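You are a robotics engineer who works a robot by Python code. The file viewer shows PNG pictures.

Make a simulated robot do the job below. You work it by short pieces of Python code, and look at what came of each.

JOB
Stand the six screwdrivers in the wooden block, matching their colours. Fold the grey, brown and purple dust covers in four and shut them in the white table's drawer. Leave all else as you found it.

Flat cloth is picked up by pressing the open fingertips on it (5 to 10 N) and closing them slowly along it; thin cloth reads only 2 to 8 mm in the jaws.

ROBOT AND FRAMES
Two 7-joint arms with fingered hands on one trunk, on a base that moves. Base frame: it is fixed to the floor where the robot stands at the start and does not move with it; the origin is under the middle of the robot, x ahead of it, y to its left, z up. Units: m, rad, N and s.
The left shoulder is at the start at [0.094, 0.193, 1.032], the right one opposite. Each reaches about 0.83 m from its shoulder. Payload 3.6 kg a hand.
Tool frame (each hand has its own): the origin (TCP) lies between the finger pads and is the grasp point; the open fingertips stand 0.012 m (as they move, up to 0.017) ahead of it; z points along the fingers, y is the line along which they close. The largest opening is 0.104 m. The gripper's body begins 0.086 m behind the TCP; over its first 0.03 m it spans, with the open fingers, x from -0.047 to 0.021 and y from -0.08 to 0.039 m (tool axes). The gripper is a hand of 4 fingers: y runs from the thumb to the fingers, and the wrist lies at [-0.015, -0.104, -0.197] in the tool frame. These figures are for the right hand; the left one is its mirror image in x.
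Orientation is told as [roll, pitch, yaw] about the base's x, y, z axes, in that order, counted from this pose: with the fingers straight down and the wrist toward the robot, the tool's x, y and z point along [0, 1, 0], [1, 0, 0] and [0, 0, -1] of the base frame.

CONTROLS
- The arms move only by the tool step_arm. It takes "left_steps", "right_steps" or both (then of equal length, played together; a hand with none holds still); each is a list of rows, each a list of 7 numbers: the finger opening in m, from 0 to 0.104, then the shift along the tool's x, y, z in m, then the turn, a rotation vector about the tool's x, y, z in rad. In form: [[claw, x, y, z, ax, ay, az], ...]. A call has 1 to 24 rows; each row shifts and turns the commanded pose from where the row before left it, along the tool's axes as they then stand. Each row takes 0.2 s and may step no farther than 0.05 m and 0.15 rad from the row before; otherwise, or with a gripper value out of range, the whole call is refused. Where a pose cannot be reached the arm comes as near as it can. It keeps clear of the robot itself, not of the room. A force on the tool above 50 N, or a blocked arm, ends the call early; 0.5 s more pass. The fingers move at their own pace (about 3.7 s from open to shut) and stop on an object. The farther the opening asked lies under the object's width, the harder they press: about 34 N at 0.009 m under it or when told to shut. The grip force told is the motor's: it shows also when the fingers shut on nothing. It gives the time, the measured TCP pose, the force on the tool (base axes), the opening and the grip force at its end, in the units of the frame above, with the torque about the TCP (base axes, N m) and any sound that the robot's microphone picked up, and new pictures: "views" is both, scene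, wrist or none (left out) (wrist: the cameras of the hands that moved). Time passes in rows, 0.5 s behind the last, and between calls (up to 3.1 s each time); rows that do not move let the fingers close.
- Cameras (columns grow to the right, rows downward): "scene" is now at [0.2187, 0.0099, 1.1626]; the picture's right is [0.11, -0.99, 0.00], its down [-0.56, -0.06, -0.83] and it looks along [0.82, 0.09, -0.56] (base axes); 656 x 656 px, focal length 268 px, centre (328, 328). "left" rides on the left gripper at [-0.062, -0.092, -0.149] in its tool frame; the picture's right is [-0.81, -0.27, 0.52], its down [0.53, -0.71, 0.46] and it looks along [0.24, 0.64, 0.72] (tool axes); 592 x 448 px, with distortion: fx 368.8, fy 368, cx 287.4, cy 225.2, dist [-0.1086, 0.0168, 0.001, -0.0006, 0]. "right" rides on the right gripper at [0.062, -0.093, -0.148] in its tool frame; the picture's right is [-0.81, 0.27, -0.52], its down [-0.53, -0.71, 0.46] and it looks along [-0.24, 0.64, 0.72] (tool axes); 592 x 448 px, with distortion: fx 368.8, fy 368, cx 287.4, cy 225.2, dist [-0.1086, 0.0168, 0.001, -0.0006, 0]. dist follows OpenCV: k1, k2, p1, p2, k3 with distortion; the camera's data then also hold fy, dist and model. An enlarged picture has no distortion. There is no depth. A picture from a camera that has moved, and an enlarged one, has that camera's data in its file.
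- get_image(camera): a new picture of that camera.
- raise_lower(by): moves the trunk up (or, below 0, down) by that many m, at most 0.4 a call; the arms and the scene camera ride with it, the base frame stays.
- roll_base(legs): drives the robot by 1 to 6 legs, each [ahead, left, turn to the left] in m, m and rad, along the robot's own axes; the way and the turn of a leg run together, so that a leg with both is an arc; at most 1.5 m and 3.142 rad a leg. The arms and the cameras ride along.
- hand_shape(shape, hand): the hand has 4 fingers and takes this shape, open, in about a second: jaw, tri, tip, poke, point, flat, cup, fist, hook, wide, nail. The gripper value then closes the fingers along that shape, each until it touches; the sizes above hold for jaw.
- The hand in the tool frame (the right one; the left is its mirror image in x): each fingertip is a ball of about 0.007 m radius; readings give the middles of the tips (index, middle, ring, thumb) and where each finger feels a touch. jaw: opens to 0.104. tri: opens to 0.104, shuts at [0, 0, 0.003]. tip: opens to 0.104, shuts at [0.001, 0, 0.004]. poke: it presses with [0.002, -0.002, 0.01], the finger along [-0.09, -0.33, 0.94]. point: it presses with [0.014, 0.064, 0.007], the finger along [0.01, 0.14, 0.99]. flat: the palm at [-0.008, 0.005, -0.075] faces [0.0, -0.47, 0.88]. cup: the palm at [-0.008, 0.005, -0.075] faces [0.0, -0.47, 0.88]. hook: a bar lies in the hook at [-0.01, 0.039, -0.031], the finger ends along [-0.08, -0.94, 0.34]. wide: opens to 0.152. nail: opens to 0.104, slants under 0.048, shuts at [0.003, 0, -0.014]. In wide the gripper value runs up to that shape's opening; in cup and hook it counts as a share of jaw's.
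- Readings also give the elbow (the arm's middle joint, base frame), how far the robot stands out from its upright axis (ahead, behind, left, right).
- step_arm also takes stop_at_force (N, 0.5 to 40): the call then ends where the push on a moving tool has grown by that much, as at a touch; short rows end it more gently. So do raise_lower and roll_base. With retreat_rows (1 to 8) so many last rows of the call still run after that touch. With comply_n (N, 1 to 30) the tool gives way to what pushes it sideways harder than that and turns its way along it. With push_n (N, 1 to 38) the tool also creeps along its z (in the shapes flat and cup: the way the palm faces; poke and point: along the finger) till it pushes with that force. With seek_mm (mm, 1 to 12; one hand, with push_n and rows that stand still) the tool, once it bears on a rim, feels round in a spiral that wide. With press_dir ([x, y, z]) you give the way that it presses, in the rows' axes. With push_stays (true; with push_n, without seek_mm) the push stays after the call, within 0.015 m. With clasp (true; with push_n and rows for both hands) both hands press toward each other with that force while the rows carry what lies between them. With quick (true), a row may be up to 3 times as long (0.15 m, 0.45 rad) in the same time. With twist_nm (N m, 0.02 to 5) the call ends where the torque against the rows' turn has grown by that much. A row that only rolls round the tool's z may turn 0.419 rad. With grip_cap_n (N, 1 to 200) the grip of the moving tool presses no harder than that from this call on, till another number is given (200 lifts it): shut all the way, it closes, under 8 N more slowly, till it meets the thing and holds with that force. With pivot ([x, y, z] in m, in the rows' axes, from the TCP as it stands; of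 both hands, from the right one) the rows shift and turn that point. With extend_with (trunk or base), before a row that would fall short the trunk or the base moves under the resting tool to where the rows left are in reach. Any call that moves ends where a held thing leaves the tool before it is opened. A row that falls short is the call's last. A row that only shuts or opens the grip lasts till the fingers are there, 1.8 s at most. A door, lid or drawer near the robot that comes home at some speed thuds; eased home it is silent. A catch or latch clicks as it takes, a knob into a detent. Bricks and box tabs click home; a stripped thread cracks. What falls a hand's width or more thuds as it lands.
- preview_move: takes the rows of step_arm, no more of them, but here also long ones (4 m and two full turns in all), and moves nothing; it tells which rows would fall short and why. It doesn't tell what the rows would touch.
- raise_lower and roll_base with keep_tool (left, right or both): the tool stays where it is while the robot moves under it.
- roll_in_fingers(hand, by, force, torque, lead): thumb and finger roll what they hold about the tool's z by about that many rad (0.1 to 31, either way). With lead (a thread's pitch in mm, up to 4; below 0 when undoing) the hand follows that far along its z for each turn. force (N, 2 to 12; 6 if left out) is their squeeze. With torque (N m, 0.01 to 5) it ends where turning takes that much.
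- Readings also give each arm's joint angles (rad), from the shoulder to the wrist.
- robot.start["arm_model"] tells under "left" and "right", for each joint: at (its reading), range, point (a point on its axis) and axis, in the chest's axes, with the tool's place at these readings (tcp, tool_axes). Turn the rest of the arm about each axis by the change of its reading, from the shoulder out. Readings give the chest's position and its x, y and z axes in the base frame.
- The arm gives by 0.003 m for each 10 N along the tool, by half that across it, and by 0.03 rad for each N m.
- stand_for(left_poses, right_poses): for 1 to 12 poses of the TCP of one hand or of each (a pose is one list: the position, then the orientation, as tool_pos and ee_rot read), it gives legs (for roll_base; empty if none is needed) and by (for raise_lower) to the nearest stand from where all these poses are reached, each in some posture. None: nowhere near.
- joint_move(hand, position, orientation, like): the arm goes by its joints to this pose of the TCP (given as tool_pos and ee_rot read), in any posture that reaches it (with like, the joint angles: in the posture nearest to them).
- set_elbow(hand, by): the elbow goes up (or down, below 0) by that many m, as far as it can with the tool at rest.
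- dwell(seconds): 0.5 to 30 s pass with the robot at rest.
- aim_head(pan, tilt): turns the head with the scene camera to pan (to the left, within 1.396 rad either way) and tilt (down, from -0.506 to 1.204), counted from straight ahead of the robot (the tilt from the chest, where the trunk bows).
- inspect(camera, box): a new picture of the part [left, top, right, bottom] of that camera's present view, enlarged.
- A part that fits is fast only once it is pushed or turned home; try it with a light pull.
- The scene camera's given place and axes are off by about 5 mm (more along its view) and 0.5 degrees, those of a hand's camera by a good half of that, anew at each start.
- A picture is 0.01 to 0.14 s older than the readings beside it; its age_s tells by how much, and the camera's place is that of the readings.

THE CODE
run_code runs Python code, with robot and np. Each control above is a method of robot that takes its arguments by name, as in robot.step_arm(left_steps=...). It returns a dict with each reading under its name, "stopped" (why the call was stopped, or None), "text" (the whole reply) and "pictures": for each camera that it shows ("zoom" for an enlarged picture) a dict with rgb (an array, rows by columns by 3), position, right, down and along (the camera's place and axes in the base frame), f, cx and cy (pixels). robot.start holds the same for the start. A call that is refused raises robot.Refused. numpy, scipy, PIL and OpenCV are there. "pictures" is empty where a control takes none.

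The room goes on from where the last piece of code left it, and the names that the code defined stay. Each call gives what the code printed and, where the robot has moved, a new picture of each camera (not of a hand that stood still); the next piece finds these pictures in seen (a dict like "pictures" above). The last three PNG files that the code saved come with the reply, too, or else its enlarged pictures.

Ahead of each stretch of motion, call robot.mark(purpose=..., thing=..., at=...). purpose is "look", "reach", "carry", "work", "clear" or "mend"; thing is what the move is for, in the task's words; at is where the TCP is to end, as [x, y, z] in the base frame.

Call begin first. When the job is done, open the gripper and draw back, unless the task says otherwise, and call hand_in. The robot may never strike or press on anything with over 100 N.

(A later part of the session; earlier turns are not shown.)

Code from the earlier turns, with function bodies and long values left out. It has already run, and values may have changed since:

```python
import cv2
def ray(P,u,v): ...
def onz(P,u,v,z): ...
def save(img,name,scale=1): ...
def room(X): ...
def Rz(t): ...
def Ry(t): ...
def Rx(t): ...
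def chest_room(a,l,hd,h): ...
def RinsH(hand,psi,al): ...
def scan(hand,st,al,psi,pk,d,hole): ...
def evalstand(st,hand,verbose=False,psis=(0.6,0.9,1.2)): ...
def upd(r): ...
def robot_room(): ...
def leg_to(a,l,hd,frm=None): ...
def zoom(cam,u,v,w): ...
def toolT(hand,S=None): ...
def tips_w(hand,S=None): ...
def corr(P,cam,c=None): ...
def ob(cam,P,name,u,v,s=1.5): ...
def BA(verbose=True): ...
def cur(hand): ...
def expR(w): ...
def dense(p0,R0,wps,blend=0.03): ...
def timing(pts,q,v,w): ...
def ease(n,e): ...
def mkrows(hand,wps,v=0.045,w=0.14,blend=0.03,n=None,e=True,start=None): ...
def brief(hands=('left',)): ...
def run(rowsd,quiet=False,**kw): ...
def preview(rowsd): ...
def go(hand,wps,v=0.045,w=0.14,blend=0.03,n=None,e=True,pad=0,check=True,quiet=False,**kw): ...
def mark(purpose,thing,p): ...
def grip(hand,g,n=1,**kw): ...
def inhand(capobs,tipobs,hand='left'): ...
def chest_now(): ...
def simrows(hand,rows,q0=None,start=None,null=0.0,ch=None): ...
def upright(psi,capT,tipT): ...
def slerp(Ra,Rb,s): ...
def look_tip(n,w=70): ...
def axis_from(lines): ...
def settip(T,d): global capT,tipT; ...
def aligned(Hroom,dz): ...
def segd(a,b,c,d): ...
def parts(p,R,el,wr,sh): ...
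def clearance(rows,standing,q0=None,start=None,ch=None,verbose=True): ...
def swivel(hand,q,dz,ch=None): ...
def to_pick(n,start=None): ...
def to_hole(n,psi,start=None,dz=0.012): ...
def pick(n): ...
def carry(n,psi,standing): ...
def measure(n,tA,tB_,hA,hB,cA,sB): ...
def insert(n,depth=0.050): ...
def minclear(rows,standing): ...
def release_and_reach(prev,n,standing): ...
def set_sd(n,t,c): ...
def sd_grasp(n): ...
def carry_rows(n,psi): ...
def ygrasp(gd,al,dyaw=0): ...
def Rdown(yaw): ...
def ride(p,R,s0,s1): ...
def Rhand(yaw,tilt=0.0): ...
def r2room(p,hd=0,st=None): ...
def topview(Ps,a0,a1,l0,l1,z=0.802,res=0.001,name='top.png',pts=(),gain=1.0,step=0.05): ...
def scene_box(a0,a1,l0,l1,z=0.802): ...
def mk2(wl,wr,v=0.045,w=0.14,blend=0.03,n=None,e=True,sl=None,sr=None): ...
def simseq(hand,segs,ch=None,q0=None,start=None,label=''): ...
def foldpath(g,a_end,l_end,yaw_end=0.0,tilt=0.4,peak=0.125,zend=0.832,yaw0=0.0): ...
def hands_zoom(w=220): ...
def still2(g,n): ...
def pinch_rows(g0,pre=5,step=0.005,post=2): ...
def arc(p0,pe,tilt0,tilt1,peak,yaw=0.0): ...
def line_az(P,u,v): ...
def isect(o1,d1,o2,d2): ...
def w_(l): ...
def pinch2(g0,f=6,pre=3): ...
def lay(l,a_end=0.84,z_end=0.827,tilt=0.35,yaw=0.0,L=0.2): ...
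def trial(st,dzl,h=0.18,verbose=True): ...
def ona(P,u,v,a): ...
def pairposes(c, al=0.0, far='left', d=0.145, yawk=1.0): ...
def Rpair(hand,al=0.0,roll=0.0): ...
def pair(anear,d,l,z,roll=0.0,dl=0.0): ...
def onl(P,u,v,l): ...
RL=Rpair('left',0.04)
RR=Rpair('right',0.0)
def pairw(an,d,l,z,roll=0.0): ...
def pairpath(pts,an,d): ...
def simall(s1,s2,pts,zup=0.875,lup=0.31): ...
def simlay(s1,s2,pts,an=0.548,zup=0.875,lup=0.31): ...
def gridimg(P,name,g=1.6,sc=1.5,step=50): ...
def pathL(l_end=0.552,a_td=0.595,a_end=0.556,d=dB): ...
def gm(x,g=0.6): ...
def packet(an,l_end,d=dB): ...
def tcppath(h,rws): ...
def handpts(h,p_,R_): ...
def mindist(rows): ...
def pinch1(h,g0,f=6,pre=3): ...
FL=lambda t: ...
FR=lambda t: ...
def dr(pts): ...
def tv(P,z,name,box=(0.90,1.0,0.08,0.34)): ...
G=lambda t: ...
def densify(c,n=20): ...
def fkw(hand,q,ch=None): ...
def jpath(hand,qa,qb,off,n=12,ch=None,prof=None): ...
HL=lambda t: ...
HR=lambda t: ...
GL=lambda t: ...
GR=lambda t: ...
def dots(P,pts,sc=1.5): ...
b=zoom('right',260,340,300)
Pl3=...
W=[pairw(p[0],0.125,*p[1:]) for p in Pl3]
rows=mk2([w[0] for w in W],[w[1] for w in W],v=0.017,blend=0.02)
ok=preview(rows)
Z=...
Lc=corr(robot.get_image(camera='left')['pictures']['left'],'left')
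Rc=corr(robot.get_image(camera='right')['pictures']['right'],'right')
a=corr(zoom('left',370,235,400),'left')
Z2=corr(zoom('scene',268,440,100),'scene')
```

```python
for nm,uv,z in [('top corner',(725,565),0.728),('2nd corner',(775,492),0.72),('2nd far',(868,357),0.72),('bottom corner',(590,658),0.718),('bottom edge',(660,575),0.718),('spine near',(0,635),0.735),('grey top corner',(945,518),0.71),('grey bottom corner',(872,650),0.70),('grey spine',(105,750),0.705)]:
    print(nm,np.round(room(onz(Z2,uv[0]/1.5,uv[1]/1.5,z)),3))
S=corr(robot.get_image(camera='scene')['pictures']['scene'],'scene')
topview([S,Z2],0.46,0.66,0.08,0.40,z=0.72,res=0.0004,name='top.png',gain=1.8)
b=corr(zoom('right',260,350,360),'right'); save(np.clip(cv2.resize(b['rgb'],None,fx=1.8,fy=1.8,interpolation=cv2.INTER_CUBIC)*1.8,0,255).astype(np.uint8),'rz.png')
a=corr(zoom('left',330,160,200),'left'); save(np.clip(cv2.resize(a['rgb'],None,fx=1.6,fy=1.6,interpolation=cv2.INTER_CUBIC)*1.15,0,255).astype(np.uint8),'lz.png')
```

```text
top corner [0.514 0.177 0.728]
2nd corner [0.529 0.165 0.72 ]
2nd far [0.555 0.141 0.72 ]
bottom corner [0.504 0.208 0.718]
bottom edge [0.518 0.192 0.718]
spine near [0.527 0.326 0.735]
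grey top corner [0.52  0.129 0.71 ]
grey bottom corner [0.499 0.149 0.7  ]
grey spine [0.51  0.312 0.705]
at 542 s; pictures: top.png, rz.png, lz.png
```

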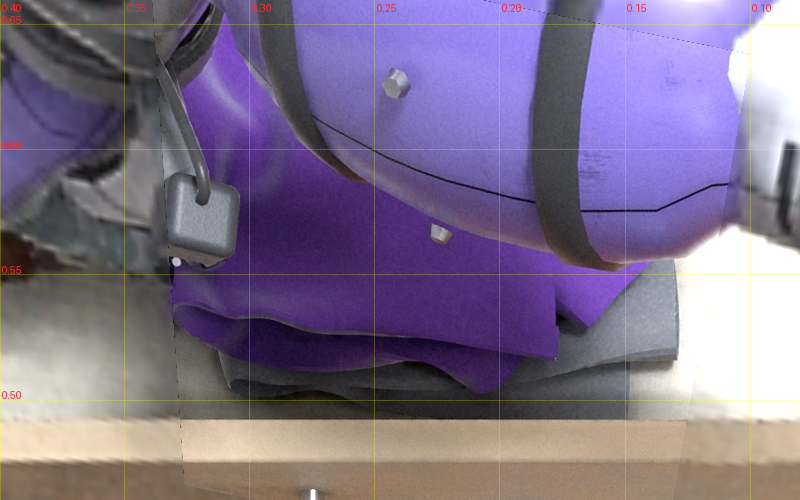

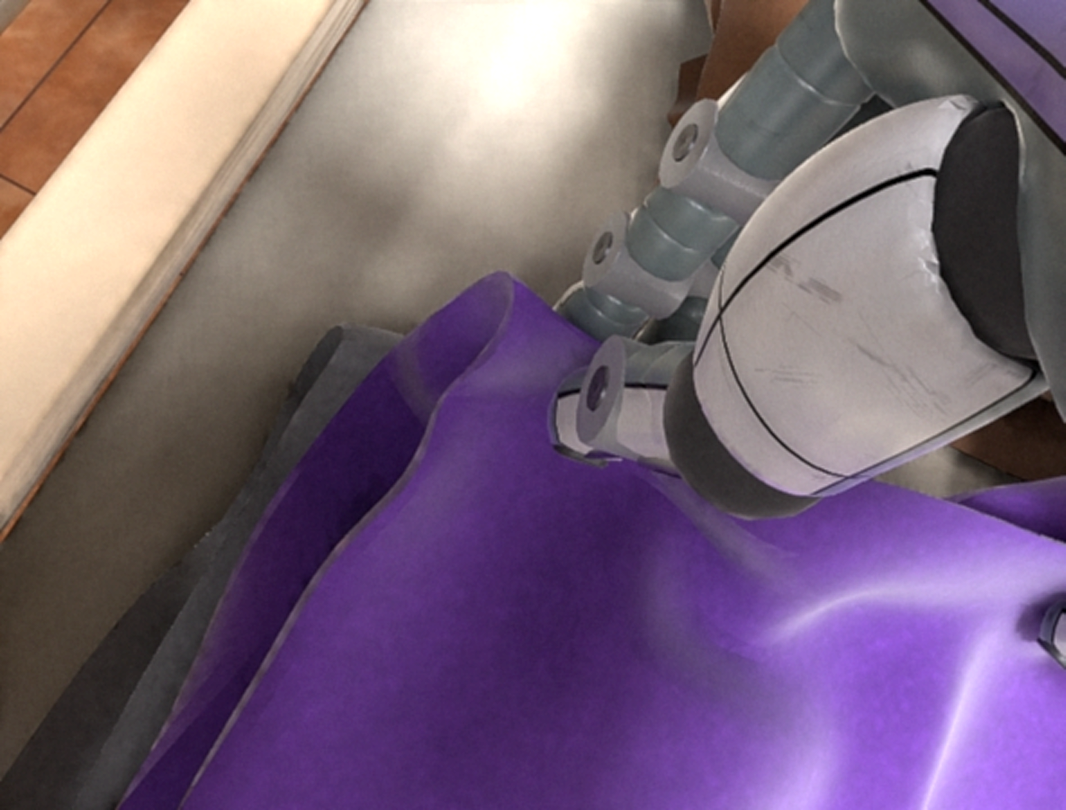

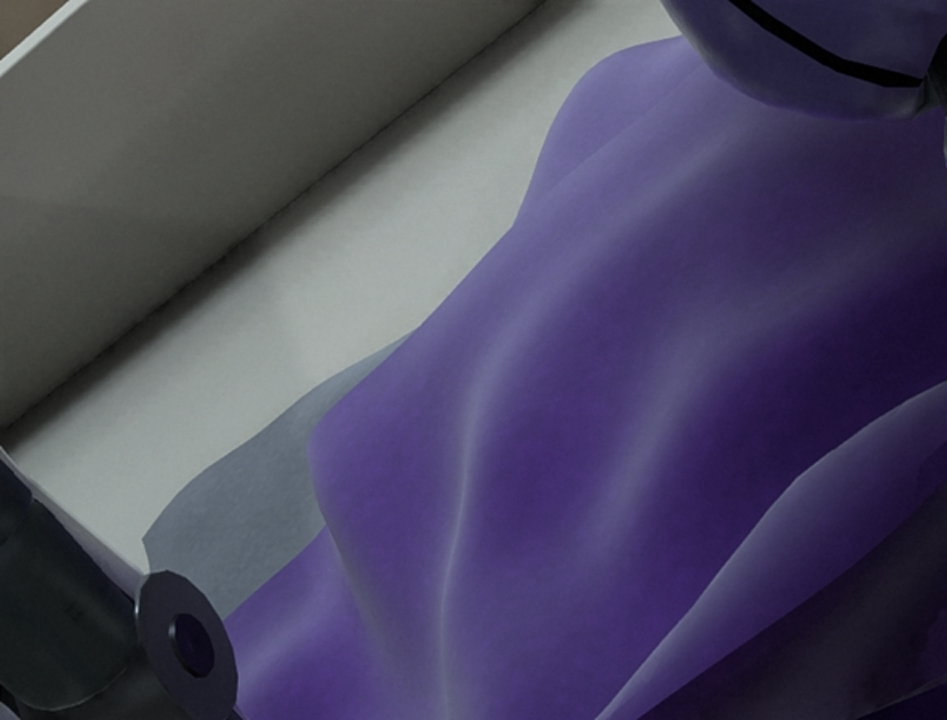

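```python
W=[pairw(0.55,0.126,0.342,0.747,-0.21),pairw(0.55,0.127,0.356,0.743,-0.21)]
rows=mk2([w[0] for w in W],[w[1] for w in W],v=0.009,blend=0.01)
ok=preview(rows); print(len(rows['left']),ok)
if ok:
    run(rows)
    a=corr(zoom('left',370,235,400),'left'); save(np.clip(cv2.resize(a['rgb'],None,fx=1.8,fy=1.8,interpolation=cv2.INTER_CUBIC)*1.5,0,255).astype(np.uint8),'lz.png')
    Z2=corr(zoom('scene',262,440,110),'scene'); save(np.clip(cv2.resize(Z2['rgb'],None,fx=1.5,fy=1.5,interpolation=cv2.INTER_CUBIC)*1.9,0,255).astype(np.uint8),'z1.png')
```

```text
5 True
left p [0.6776 0.3566 0.7439] rpy [ 0.044 -0.209 -1.574] F [-0.5  0.4 -0.2] w 0.0 gf 34.5 q [0.796, 0.74, -0.414, 1.105, 1.724, -1.267, -1.676] elb [0.41 0.52 1.  ]
right p [0.5493 0.3556 0.7431] rpy [0.009 0.211 1.567] F [0.5 0.4 0.3] w 0.0 gf 34.1 q [1.283, -0.337, -1.538, 0.916, 1.101, -1.007, -0.539] elb [0.42 0.05 1.03]
at 543 s; pictures: scene, right, left, lz.png, z1.png
```

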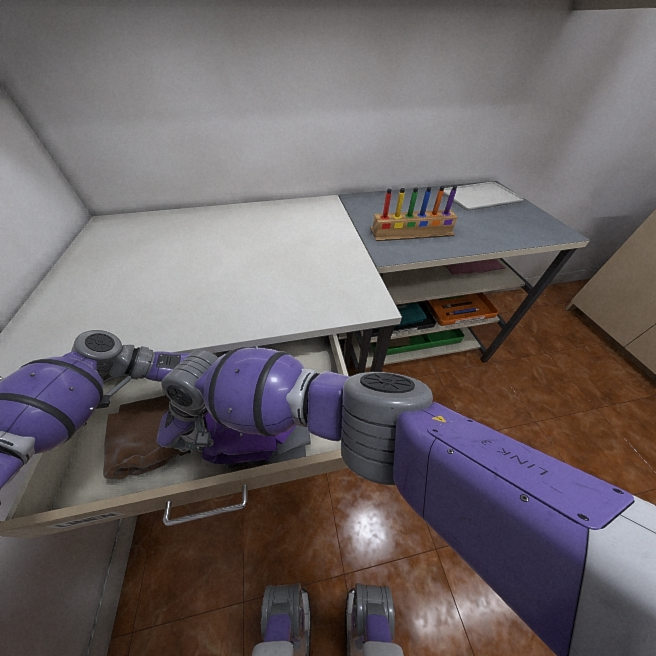

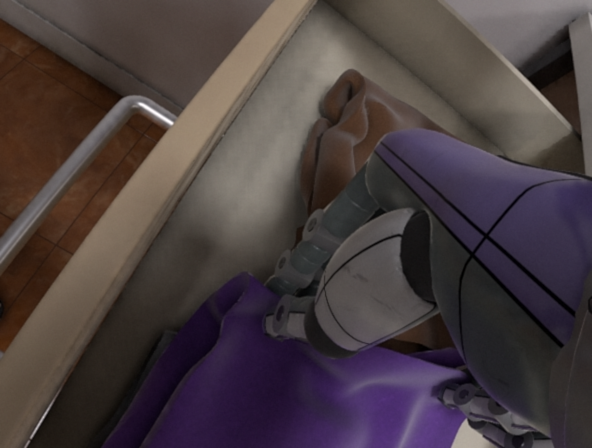

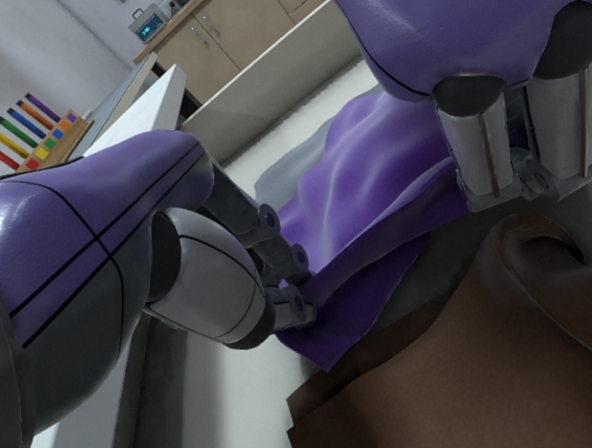

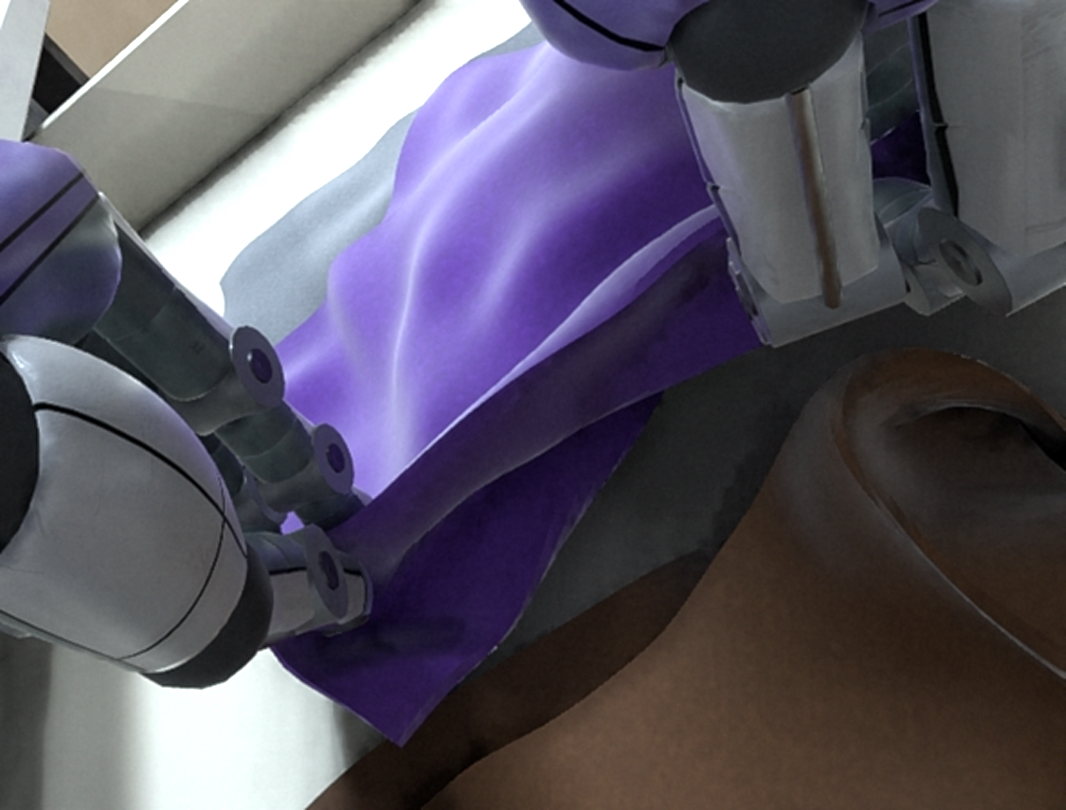

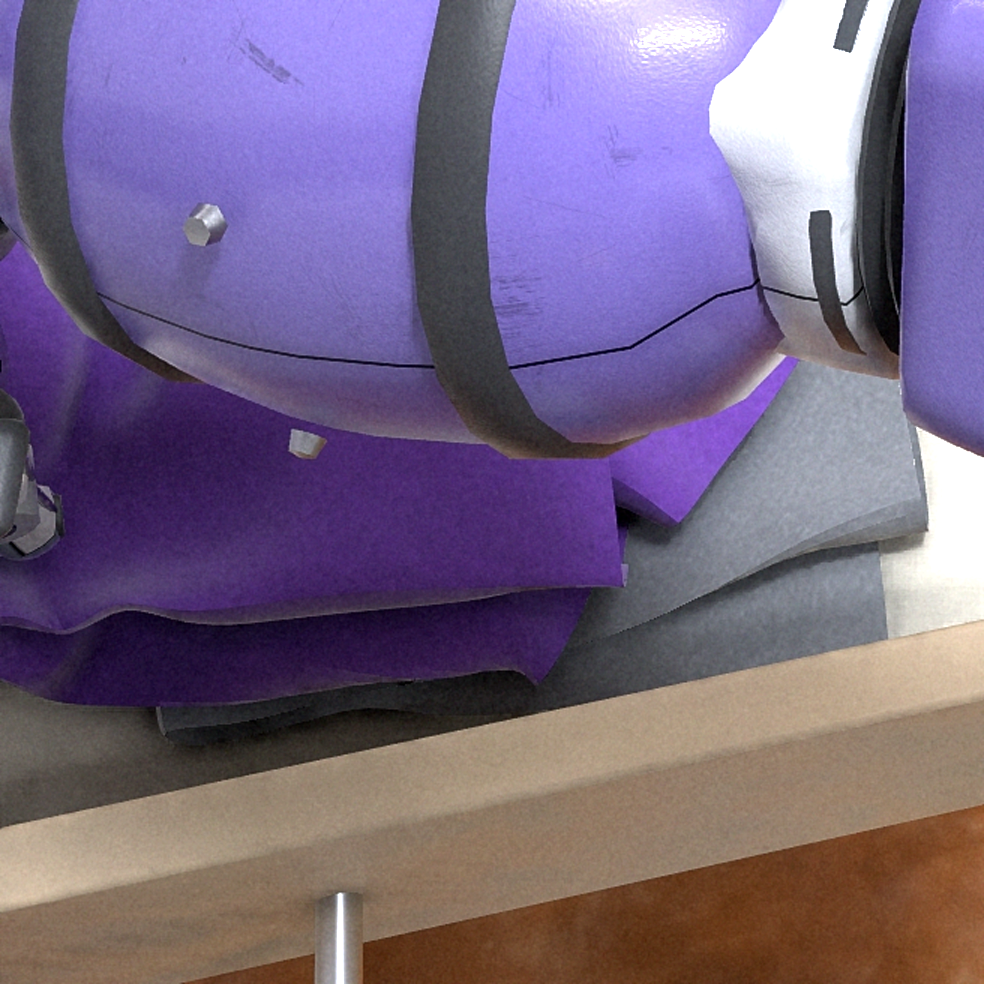

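```python
for nm,uv,z in [('top corner',(622,585),0.728),('2nd corner',(680,522),0.72),('2nd far',(795,358),0.72),('bottom corner',(540,685),0.718),('bottom edge',(590,590),0.718),('grey top corner',(927,528),0.71),('grey bottom corner',(887,637),0.70),('grey spine',(165,738),0.705)]:
    print(nm,np.round(room(onz(Z2,uv[0]/1.5,uv[1]/1.5,z)),3))
Lz=a
for nm,uv in [('bulge tip',(470,62)),('bulge2',(415,115)),('bulge3',(385,220)),('top far corner',(330,270)),('notch',(327,305)),('lower far',(280,348)),('grey far corner',(222,285)),('flap tip',(403,745)),('flap in',(662,395))]:
    print(nm,[np.round(room(onz(Lz,uv[0]/1.8,uv[1]/1.8,z)),3) for z in (0.705,0.715,0.73)])
S=corr(robot.get_image(camera='scene')['pictures']['scene'],'scene')
Z3=corr(zoom('scene',280,420,110),'scene'); save(np.clip(cv2.resize(Z3['rgb'],None,fx=1.4,fy=1.4,interpolation=cv2.INTER_CUBIC)*1.7,0,255).astype(np.uint8),'z1.png')
a2=corr(zoom('left',345,150,170),'left'); save(np.clip(cv2.resize(a2['rgb'],None,fx=1.6,fy=1.6,interpolation=cv2.INTER_CUBIC)*1.2,0,255).astype(np.uint8),'lz.png')
a3=corr(zoom('left',365,290,230),'left'); save(np.clip(cv2.resize(a3['rgb'],None,fx=1.6,fy=1.6,interpolation=cv2.INTER_CUBIC)*2.5,0,255).astype(np.uint8),'lz2.png')
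```

```text
top corner [0.514 0.209 0.728]
2nd corner [0.528 0.195 0.72 ]
2nd far [0.562 0.163 0.72 ]
bottom corner [0.499 0.23  0.718]
bottom edge [0.517 0.217 0.718]
grey top corner [0.518 0.137 0.71 ]
grey bottom corner [0.498 0.15  0.7  ]
grey spine [0.508 0.319 0.705]
bulge tip [array([0.587, 0.149, 0.705]), array([0.588, 0.169, 0.715]), array([0.59, 0.2 , 0.73])]
bulge2 [array([0.614, 0.156, 0.705]), array([0.614, 0.176, 0.715]), array([0.613, 0.206, 0.73 ])]
bulge3 [array([0.642, 0.205, 0.705]), array([0.64 , 0.222, 0.715]), array([0.637, 0.247, 0.73 ])]
top far corner [array([0.667, 0.21 , 0.705]), array([0.663, 0.226, 0.715]), array([0.658, 0.251, 0.73 ])]
notch [array([0.672, 0.226, 0.705]), array([0.668, 0.242, 0.715]), array([0.662, 0.265, 0.73 ])]
lower far [array([0.693, 0.231, 0.705]), array([0.687, 0.246, 0.715]), array([0.68 , 0.269, 0.73 ])]
grey far corner [array([0.711, 0.17 , 0.705]), array([0.705, 0.189, 0.715]), array([0.695, 0.217, 0.73 ])]
flap tip [array([0.686, 0.379, 0.705]), array([0.681, 0.385, 0.715]), array([0.674, 0.394, 0.73 ])]
flap in [array([0.604, 0.335, 0.705]), array([0.604, 0.344, 0.715]), array([0.604, 0.357, 0.73 ])]
at 543 s; pictures: z1.png, lz.png, lz2.png
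```

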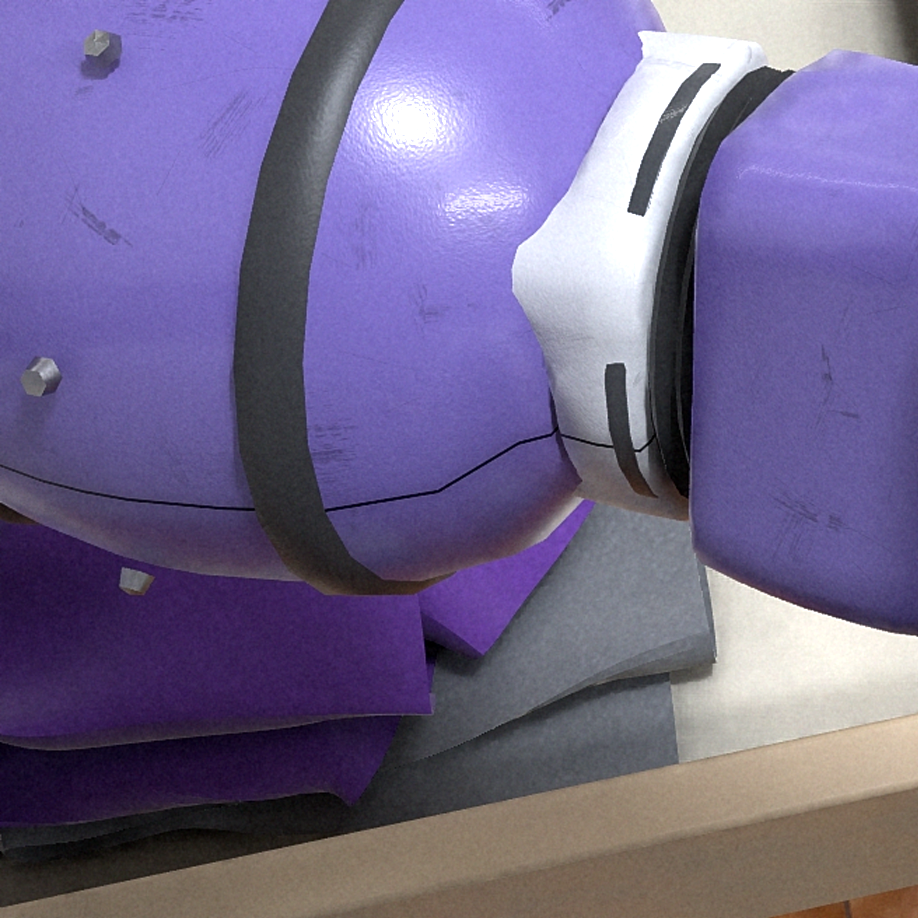

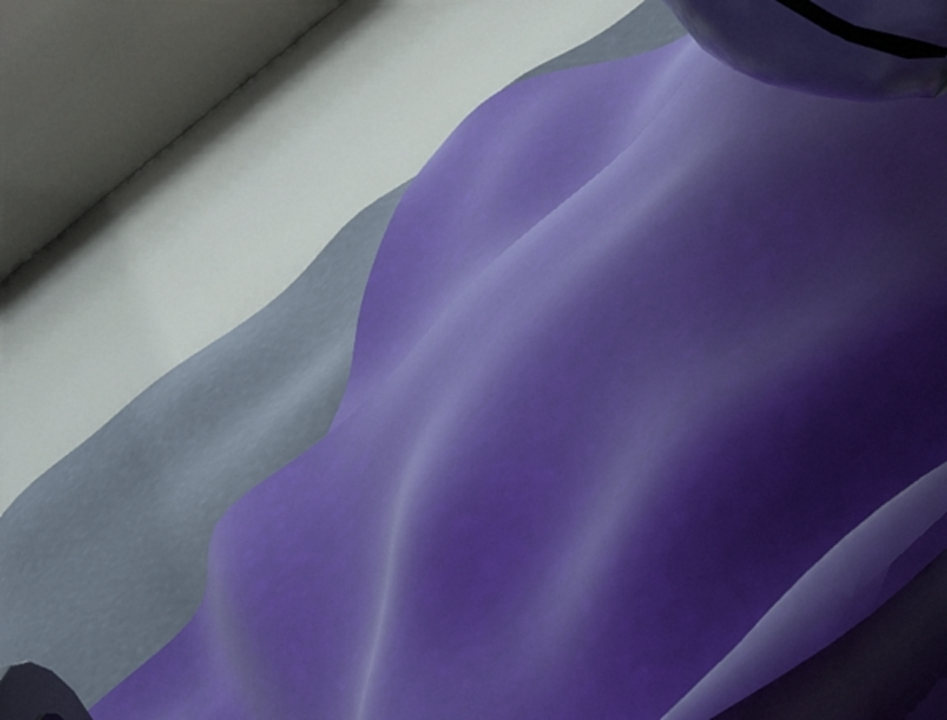

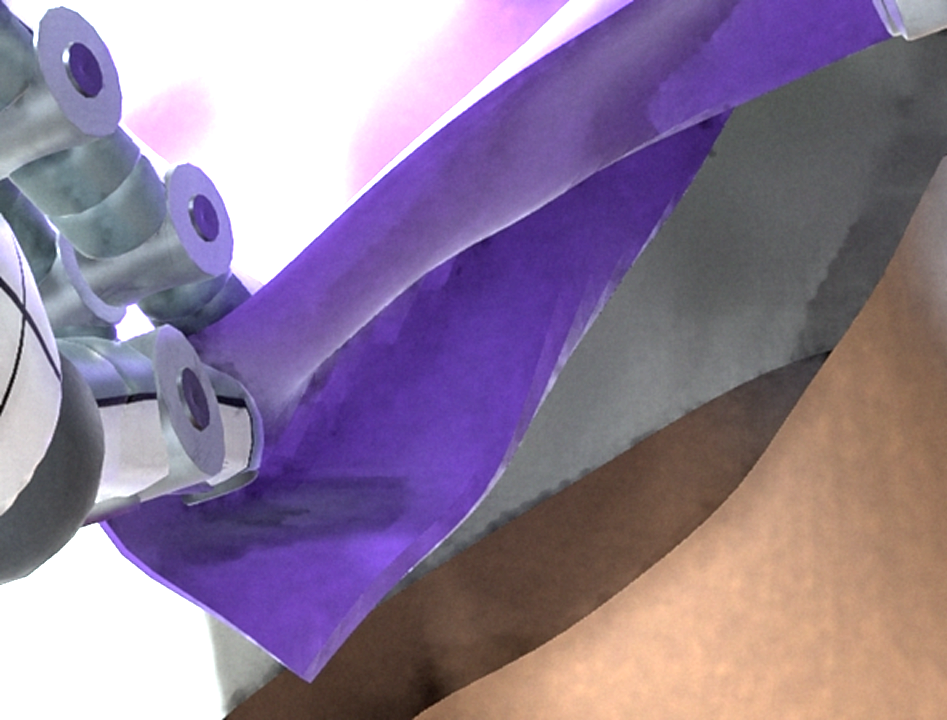

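```python
mark('work','purple dust cover',[0.542,0.356,0.743])
W=[pairw(0.542,0.145,0.356,0.743,-0.21)]
rows=mk2([w[0] for w in W],[w[1] for w in W],n=8,e=False)
ok=preview(rows); print(len(rows['left']),ok)
if ok:
    r=run(rows,stop_at_force=2.5)
    a=corr(zoom('left',370,235,400),'left'); save(np.clip(cv2.resize(a['rgb'],None,fx=1.8,fy=1.8,interpolation=cv2.INTER_CUBIC)*1.5,0,255).astype(np.uint8),'lz.png')
    Z2=corr(zoom('scene',262,440,110),'scene'); save(np.clip(cv2.resize(Z2['rgb'],None,fx=1.5,fy=1.5,interpolation=cv2.INTER_CUBIC)*1.9,0,255).astype(np.uint8),'z1.png')
```

```text
8 True
  stopped: stopped in row 6 (right hand): the force on the tool changed by as much as was asked; the commanded pose now lies on the row's line, as far along as the tool got {'stopped in row 6 (right hand)': "the force on the tool changed by as much as was asked; the commanded pose now lies on the row's line, as far along as the tool got"}
left p [0.6816 0.3557 0.7428] rpy [ 0.042 -0.208 -1.574] F [-1.9 -0.  -0.4] w 0.0 gf 33.4 q [0.815, 0.731, -0.419, 1.082, 1.719, -1.272, -1.682] elb [0.41 0.52 1.  ]
right p [0.5477 0.3554 0.7434] rpy [-0.     0.211  1.573] F [2.2 1.  0.2] w 0.0 gf 34.2 q [1.3, -0.326, -1.569, 0.942, 1.115, -0.993, -0.518] elb [0.42 0.05 1.03]
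at 545 s; pictures: scene, left, lz.png, z1.png
```

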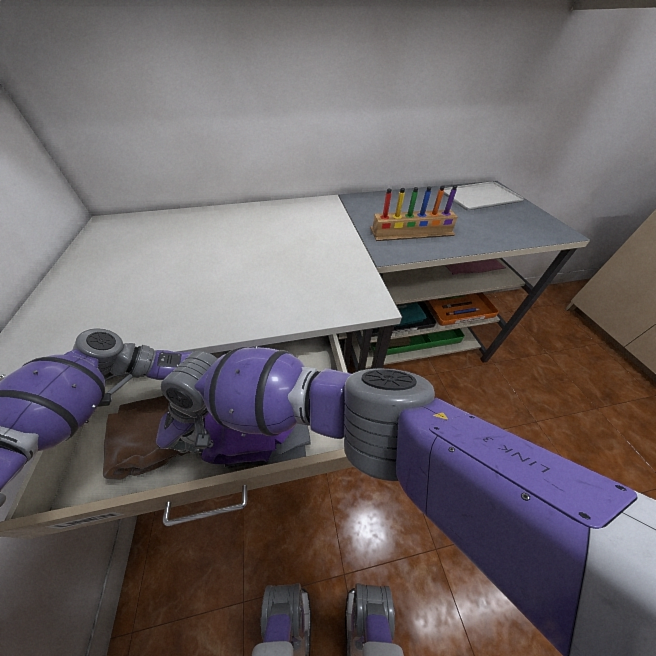

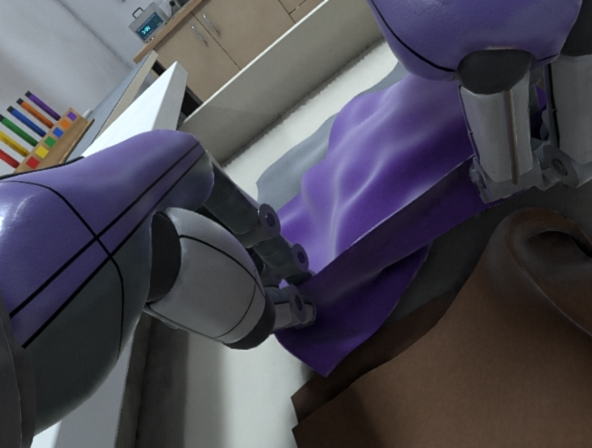

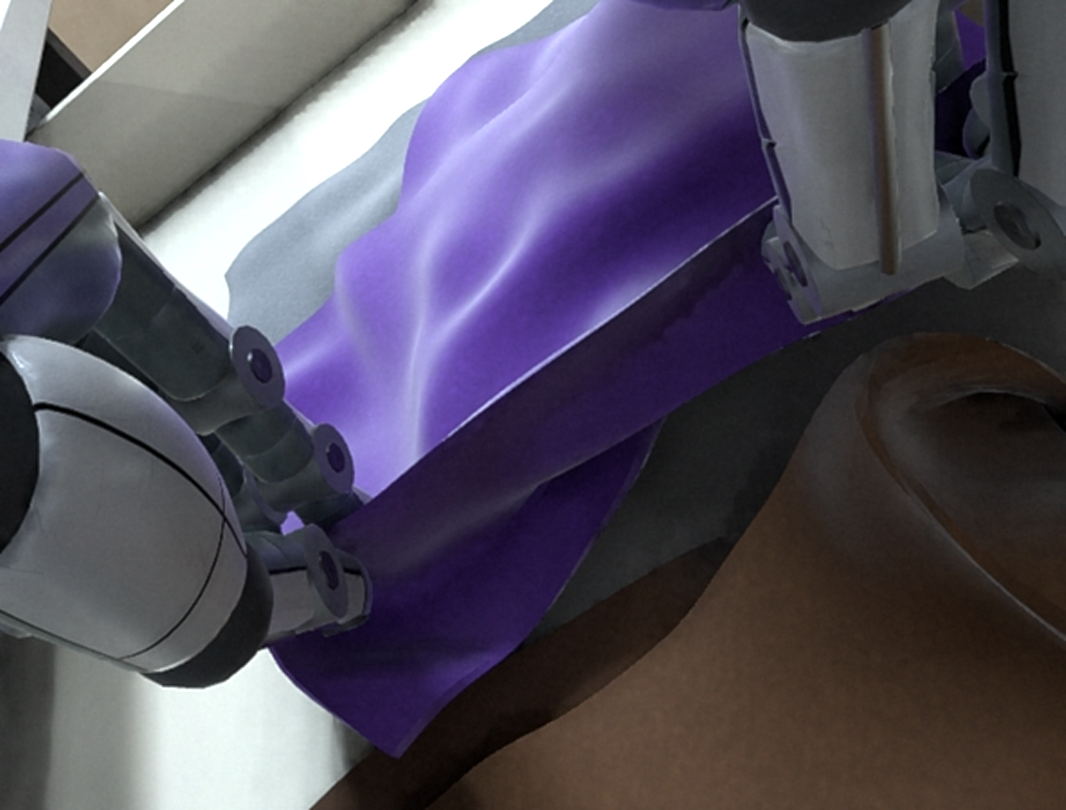

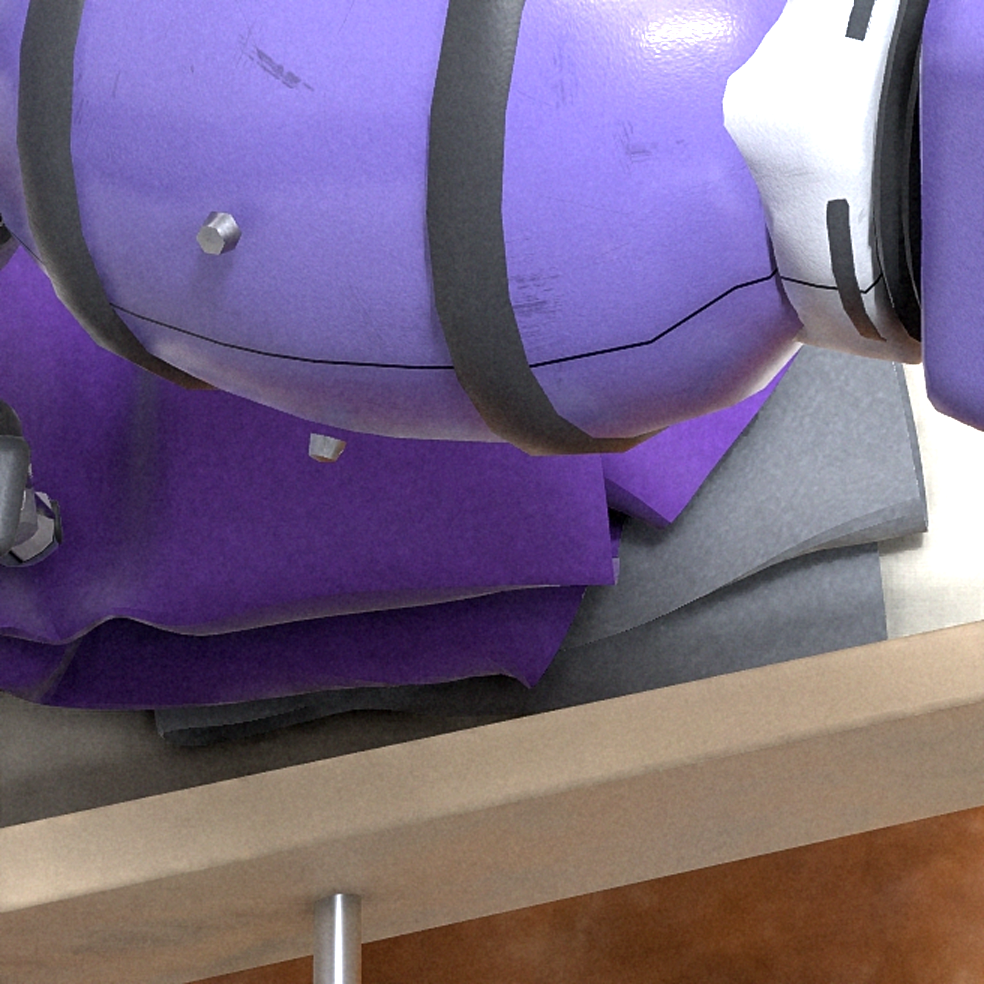

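```python
import linecache
S=corr(robot.get_image(camera='scene')['pictures']['scene'],'scene')
sN=robot_room(); s0=np.array([0.3264,0.1284,-0.196])
o,d=ray(S,282.5,336.3); o=room(o); d=room(d); Q=Rz(s0[2]-sN[2]); o=Q@(o-[sN[0],sN[1],0])+[s0[0],s0[1],0]; d=Q@d
print('cam',o)
for z in (0.803,0.815,0.83,0.845):
    X=o+d*(z-o[2])/d[2]; print(z,X.round(3),'to near',np.linalg.norm(X-[0.848,0.179,1.01]).round(3),'to far',np.linalg.norm(X-[0.973,0.178,1.01]).round(3))
Rc=corr(robot.get_image(camera='right')['pictures']['right'],'right'); p_,R_=cur('right')
for uv in [(215,447),(225,455),(215,470)]:
    o2,d2=ray(Rc,*uv); o2=room(o2); d2=room(d2); M=RR@R_.T; o2=M@(o2-p_)+[0.8484,0.1791,1.01]; d2=M@d2
    print(uv,[(o2+d2*(z-o2[2])/d2[2]).round(3) for z in (0.803,0.83)])
```

```text
cam [0.481  0.0946 1.3164]
0.803 [0.917 0.125 0.803] to near 0.225 to far 0.221
0.815 [0.907 0.124 0.815] to near 0.211 to far 0.213
0.83 [0.894 0.123 0.83 ] to near 0.194 to far 0.204
0.845 [0.881 0.122 0.845] to near 0.178 to far 0.197
(215, 447) [array([0.913, 0.133, 0.803]), array([0.903, 0.13 , 0.83 ])]
(225, 455) [array([0.925, 0.131, 0.803]), array([0.914, 0.127, 0.83 ])]
(215, 470) [array([0.92 , 0.116, 0.803]), array([0.91 , 0.114, 0.83 ])]
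at 546 s; pictures: none, as the robot has not moved
```

```python
def pw(an,d,l,z,roll=0.0,pit=0.0): 
    M=Ry(-pit)@Rx(roll); return (np.array([an+d,l,z]),M@RL),(np.array([an,l,z]),M@RR)
D=0.130
LIFT=[(0.55,0.34,0.785,-0.17),(0.55,0.30,0.845,-0.11),(0.552,0.245,0.915,-0.05),(0.56,0.20,0.99,0),(0.585,0.17,1.048,0)]
TAB=[(0.86,0.12,1.046,0,0.1),(0.905,0.10,1.02,0,0.18),(0.895,0.10,0.993,0,0.17),(0.84,0.102,0.986,0,0.05),(0.826,0.122,0.975,-0.01),(0.827,0.165,0.962,-0.04),(0.829,0.21,0.936,-0.09),(0.832,0.255,0.893,-0.14),(0.835,0.295,0.849,-0.19),(0.837,0.322,0.826,-0.21)]
sN=robot_room(); qs={}; sts={}
for h,k in (('left',0),('right',1)):
    qs[h],sts[h]=simseq(h,[[pw(p[0],D,*p[1:])[k] for p in LIFT]])
def RP(sg,yaw=0.25,roll=0.0,tilt=0.0): return Ry(-tilt)@Rx(-sg*roll)@Rhand(-sg*yaw)   # sg=+1 left, -1 right
for s in [(0.335,0.2,-0.12),(0.338,0.17,-0.15),(0.338,0.18,-0.05)]:
    ch=chest_room(*s,0.18); print(s)
    for h,k,sg in (('left',0,1),('right',1,-1)):
        st=ride(*sts[h],sN,s); print('  start',st[0].round(3))
        W=[pw(p[0],D,*p[1:])[k] for p in TAB]
        q,st=simseq(h,[W[:2],W[2:]],ch=ch,start=st,q0=qs[h])
        l=0.26+sg*0.056
        q,st=simseq(h,[[(st[0]-0.045*st[1][:,2],st[1]),(np.array([0.83,l+sg*0.03,0.90]),RP(sg,0.5,0.1)),(np.array([0.805,l,0.816]),RP(sg,0.25,0.12))],[(np.array([0.79,l,1.01]),RP(sg,0.25,0.25))]],ch=ch,q0=q,start=st,label='   pinch')
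        for s3 in [(0.12,0.21,-0.05)]:
            st3=ride(*st,s,s3); l=0.225+sg*0.056
            simseq(h,[[(np.array([0.515,l,0.97]),RP(sg,0.25,0.25)),(np.array([0.515,l,0.89]),RP(sg,0.25,0.25))],[(np.array([0.60,l,0.84]),RP(sg,0.25,0.25,-0.05)),(np.array([0.69,l,0.745]),RP(sg,0.25,0.25,-0.1))]],ch=chest_room(*s3,0.18),q0=q,start=st3,label='   lay')
```

```text
left [0.72 0.17 1.05] [ 1.49  0.56 -0.65  1.55  1.44 -1.61 -0.62] m 0.40 e 0.000 elb [0.54 0.44 1.1 ] l[0.44 0.54] zmin 1.01 wr [0.72 0.27 1.25]
 right [0.58 0.17 1.05] [ 1.7   0.32 -1.1   1.75  1.61 -1.39 -0.42] m 0.14 e 0.000 elb [ 0.46 -0.16  1.14] l[-0.16 0.03] zmin 1.03 wr [0.6  0.07 1.25]
(0.335, 0.2, -0.12)
  start [0.883 0.242 1.048]
 left [1.04 0.1  1.02] [ 1.96 -0.14 -0.77  0.12  1.32 -1.24 -1.38] m 0.09 e 0.014 elb [0.72 0.28 1.22] l[0.28 0.48] zmin 1.10 wr [0.99 0.21 1.21]
 left [0.97 0.32 0.83] [ 2.97 -0.4  -0.48  0.03  1.6  -1.68 -3.  ] m 0.00 e 1.170 elb [0.54 0.23 1.46] l[0.23 0.28] zmin 1.21 wr [0.69 0.11 1.67]
   pinch left [0.8  0.32 0.82] [ 2.97 -0.4  -0.73  0.03  1.36 -1.89 -3.  ] m 0.00 e 1.245 elb [0.54 0.23 1.45] l[0.23 0.24] zmin 1.45 wr [0.69 0.11 1.67]
   pinch left [0.79 0.32 1.01] [ 2.97 -0.4  -0.46  0.03  1.65 -1.82 -3.  ] m 0.00 e 1.148 elb [0.54 0.23 1.46] l[0.23 0.23] zmin 1.45 wr [0.69 0.11 1.67]
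   lay left [0.52 0.28 0.89] [ 2.97 -0.4  -0.76  0.03  1.36 -1.76 -3.  ] m 0.00 e 1.069 elb [0.32 0.25 1.45] l[0.25 0.26] zmin 1.45 wr [0.48 0.14 1.67]
   lay left [0.69 0.28 0.74] [ 2.97 -0.4  -0.65  0.03  1.48 -2.   -3.  ] m 0.00 e 1.182 elb [0.32 0.25 1.45] l[0.25 0.26] zmin 1.45 wr [0.48 0.14 1.67]
  start [0.753 0.232 1.048]
 right [0.9  0.1  1.02] [ 1.7   0.44 -1.02  1.3   1.61 -1.38 -0.99] m 0.58 e 0.000 elb [ 0.64 -0.14  1.14] l[-0.15 -0.12] zmin 1.14 wr [ 0.88 -0.    1.22]
 right [0.84 0.32 0.83] [ 1.53 -0.19 -1.35  0.85  1.32 -1.16 -0.76] m 0.21 e 0.000 elb [0.65 0.05 1.08] l[-0.16 0.05] zmin 1.08 wr [0.85 0.26 1.04]
   pinch right [0.8  0.2  0.82] [ 1.17  0.38 -1.26  1.82  0.34 -1.19  1.  ] m 0.21 e 0.000 elb [ 0.57 -0.11  0.99] l[-0.15 0.05] zmin 0.99 wr [0.71 0.14 1.01]
   pinch right [0.79 0.2  1.01] [ 1.41  0.4  -1.01  2.14  0.7  -1.54  1.06] m 0.38 e 0.000 elb [ 0.61 -0.13  1.06] l[-0.13 -0.12] zmin 1.00 wr [0.69 0.12 1.19]
   lay right [0.52 0.17 0.89] [ 1.03  0.73 -1.08  2.33  0.41 -1.28  1.12] m 0.09 e 0.000 elb [ 0.31 -0.18  1.01] l[-0.18 -0.12] zmin 1.01 wr [0.42 0.08 1.07]
   lay right [0.69 0.17 0.74] [ 1.21  0.38 -1.16  1.24  0.75 -0.74  0.63] m 0.28 e 0.000 elb [ 0.39 -0.09  1.  ] l[-0.18 -0.09] zmin 1.00 wr [0.61 0.08 0.93]
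(0.338, 0.17, -0.15)
  start [0.887 0.196 1.048]
 left [1.04 0.1  1.02] [ 1.85  0.05 -0.76  0.44  1.29 -1.31 -1.26] m 0.41 e 0.000 elb [0.73 0.3  1.19] l[0.30 0.44] zmin 1.11 wr [1.01 0.2  1.22]
 left [0.97 0.32 0.83] [ 1.42  0.45 -0.56  0.45  1.58 -1.45 -1.76] m 0.42 e 0.000 elb [0.7  0.43 1.07] l[0.32 0.45] zmin 1.06 wr [0.97 0.47 1.  ]
   pinch left [0.8  0.32 0.82] [ 0.46  0.87 -0.41  2.11  0.5  -1.04  0.67] m 0.39 e 0.000 elb [0.49 0.57 1.  ] l[0.45 0.61] zmin 1.00 wr [0.71 0.38 1.01]
   pinch left [0.79 0.32 1.01] [ 0.68  1.09 -0.12  2.4   1.02 -1.34  0.82] m 0.11 e 0.000 elb [0.53 0.61 1.07] l[0.58 0.61] zmin 1.01 wr [0.69 0.4  1.19]
   lay left [0.52 0.28 0.89] [ 0.64  0.79 -0.64  2.42  0.43 -1.3   0.91] m 0.00 e 0.007 elb [0.27 0.6  0.99] l[0.60 0.66] zmin 0.99 wr [0.42 0.37 1.07]
   lay left [0.69 0.28 0.74] [ 0.97  0.47 -0.77  1.36  0.69 -0.86  0.44] m 0.19 e 0.000 elb [0.36 0.51 0.97] l[0.51 0.60] zmin 0.97 wr [0.61 0.37 0.93]
  start [0.757 0.19  1.048]
 right [0.9  0.1  1.02] [ 1.72  0.34 -1.05  1.28  1.59 -1.35 -0.95] m 0.60 e 0.000 elb [ 0.65 -0.15  1.14] l[-0.16 -0.15] zmin 1.14 wr [ 0.88 -0.    1.22]
 right [0.84 0.32 0.83] [ 1.55 -0.36 -1.36  0.64  1.34 -1.13 -0.83] m 0.04 e 0.000 elb [0.64 0.07 1.09] l[-0.17 0.07] zmin 1.09 wr [0.85 0.26 1.04]
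   pinch right [0.8  0.2  0.82] [ 1.22  0.28 -1.33  1.75  0.32 -1.2   1.05] m 0.05 e 0.000 elb [ 0.58 -0.12  1.  ] l[-0.16 0.06] zmin 1.00 wr [0.71 0.14 1.01]
   pinch right [0.79 0.2  1.01] [ 1.45  0.29 -1.08  2.08  0.67 -1.55  1.11] m 0.44 e 0.000 elb [ 0.62 -0.13  1.06] l[-0.14 -0.13] zmin 1.00 wr [0.69 0.12 1.19]
   lay right [0.52 0.17 0.89] [ 1.06  0.74 -1.11  2.33  0.41 -1.27  1.14] m 0.08 e 0.000 elb [ 0.32 -0.19  1.02] l[-0.19 -0.08] zmin 1.02 wr [0.42 0.08 1.07]
   lay right [0.69 0.17 0.74] [ 1.22  0.38 -1.19  1.24  0.76 -0.73  0.64] m 0.28 e 0.000 elb [ 0.39 -0.09  1.01] l[-0.18 -0.09] zmin 1.01 wr [0.61 0.08 0.93]
(0.338, 0.18, -0.05)
  start [0.881 0.261 1.048]
 left [1.04 0.1  1.02] [ 1.85 -0.08 -0.81  0.43  1.3  -1.29 -1.24] m 0.31 e 0.024 elb [0.71 0.31 1.18] l[0.30 0.49] zmin 1.10 wr [0.98 0.21 1.21]
 left [0.97 0.32 0.83] [ 1.49  0.31 -0.62  0.36  1.56 -1.43 -1.79] m 0.16 e 0.015 elb [0.69 0.43 1.08] l[0.31 0.44] zmin 1.08 wr [0.96 0.46 1.  ]
   pinch left [0.8  0.32 0.82] [ 0.63  0.76 -0.56  2.05  0.48 -1.1   0.62] m 0.17 e 0.000 elb [0.49 0.57 0.98] l[0.42 0.60] zmin 0.98 wr [0.71 0.38 1.01]
   pinch left [0.79 0.32 1.01] [ 0.91  0.88 -0.33  2.35  0.94 -1.48  0.76] m 0.17 e 0.000 elb [0.54 0.6  1.04] l[0.58 0.60] zmin 0.99 wr [0.69 0.4  1.19]
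   lay left [0.52 0.28 0.89] [ 0.62  0.77 -0.61  2.42  0.43 -1.31  0.89] m 0.00 e 0.005 elb [0.27 0.6  0.98] l[0.60 0.62] zmin 0.98 wr [0.42 0.37 1.07]
   lay left [0.69 0.28 0.74] [ 0.96  0.45 -0.74  1.36  0.68 -0.87  0.42] m 0.19 e 0.000 elb [0.36 0.51 0.97] l[0.51 0.59] zmin 0.97 wr [0.61 0.37 0.93]
  start [0.753 0.241 1.048]
 right [0.9  0.1  1.02] [ 1.67  0.52 -1.01  1.41  1.6  -1.35 -0.91] m 0.60 e 0.000 elb [ 0.66 -0.16  1.13] l[-0.17 -0.12] zmin 1.13 wr [ 0.88 -0.    1.22]
 right [0.84 0.32 0.83] [ 1.52 -0.14 -1.34  0.91  1.29 -1.15 -0.68] m 0.27 e 0.000 elb [0.67 0.04 1.08] l[-0.18 0.04] zmin 1.08 wr [0.85 0.26 1.04]
   pinch right [0.8  0.2  0.82] [ 1.15  0.4  -1.25  1.85  0.3  -1.23  1.06] m 0.27 e 0.000 elb [ 0.59 -0.12  0.99] l[-0.16 0.04] zmin 0.99 wr [0.71 0.14 1.01]
   pinch right [0.79 0.2  1.01] [ 1.39  0.42 -0.99  2.17  0.67 -1.59  1.12] m 0.34 e 0.000 elb [ 0.63 -0.13  1.05] l[-0.13 -0.13] zmin 1.00 wr [0.69 0.12 1.19]
   lay right [0.52 0.17 0.89] [ 1.02  0.73 -1.07  2.33  0.41 -1.29  1.11] m 0.08 e 0.000 elb [ 0.31 -0.18  1.01] l[-0.18 -0.12] zmin 1.01 wr [0.42 0.08 1.07]
   lay right [0.69 0.17 0.74] [ 1.2   0.37 -1.15  1.24  0.75 -0.75  0.62] m 0.28 e 0.000 elb [ 0.38 -0.09  1.  ] l[-0.18 -0.09] zmin 1.00 wr [0.61 0.08 0.93]
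at 546 s; pictures: none, as the robot has not moved
```

```python
mark('mend','purple dust cover',[0.585,0.165,1.048])
LIFT=[(0.55,0.34,0.785,-0.17),(0.55,0.30,0.845,-0.11),(0.552,0.245,0.915,-0.05),(0.56,0.195,0.99,0),(0.585,0.16,1.048,0)]
W=[pw(p[0],D,*p[1:]) for p in LIFT]
rows=mk2([w[0] for w in W],[w[1] for w in W],v=0.026,blend=0.03)
ok=preview(rows); print(len(rows['left']),ok)
if ok:
    r=run(rows)
    S,Z=scene_box(0.47,0.76,0.04,0.64,0.715)
    topview([S,Z],0.44,0.80,0.0,0.68,z=0.712,res=0.0007,name='top.png',gain=1.4)
    Rc=corr(robot.get_image(camera='right')['pictures']['right'],'right'); Lc=corr(robot.get_image(camera='left')['pictures']['left'],'left')
    Z2=corr(zoom('scene',280,375,190),'scene'); save(np.clip(cv2.resize(Z2['rgb'],None,fx=1.5,fy=1.5,interpolation=cv2.INTER_CUBIC)*1.5,0,255).astype(np.uint8),'z1.png')
```

```text
16 True
left p [0.7168 0.1613 1.0485] rpy [ 0.031 -0.005 -1.569] F [-0.9  0.2 -0.3] w 0.0 gf 34.0 q [1.497, 0.522, -0.635, 1.527, 1.422, -1.62, -0.62] elb [0.54 0.43 1.1 ]
right p [0.5841 0.1595 1.0467] rpy [0.    0.    1.568] F [ 0.9  0.8 -0.5] w 0.0 gf 34.5 q [1.721, 0.365, -1.127, 1.768, 1.649, -1.363, -0.431] elb [ 0.45 -0.17  1.14]
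at 551 s; pictures: scene, right, left, top.png, z1.png
```

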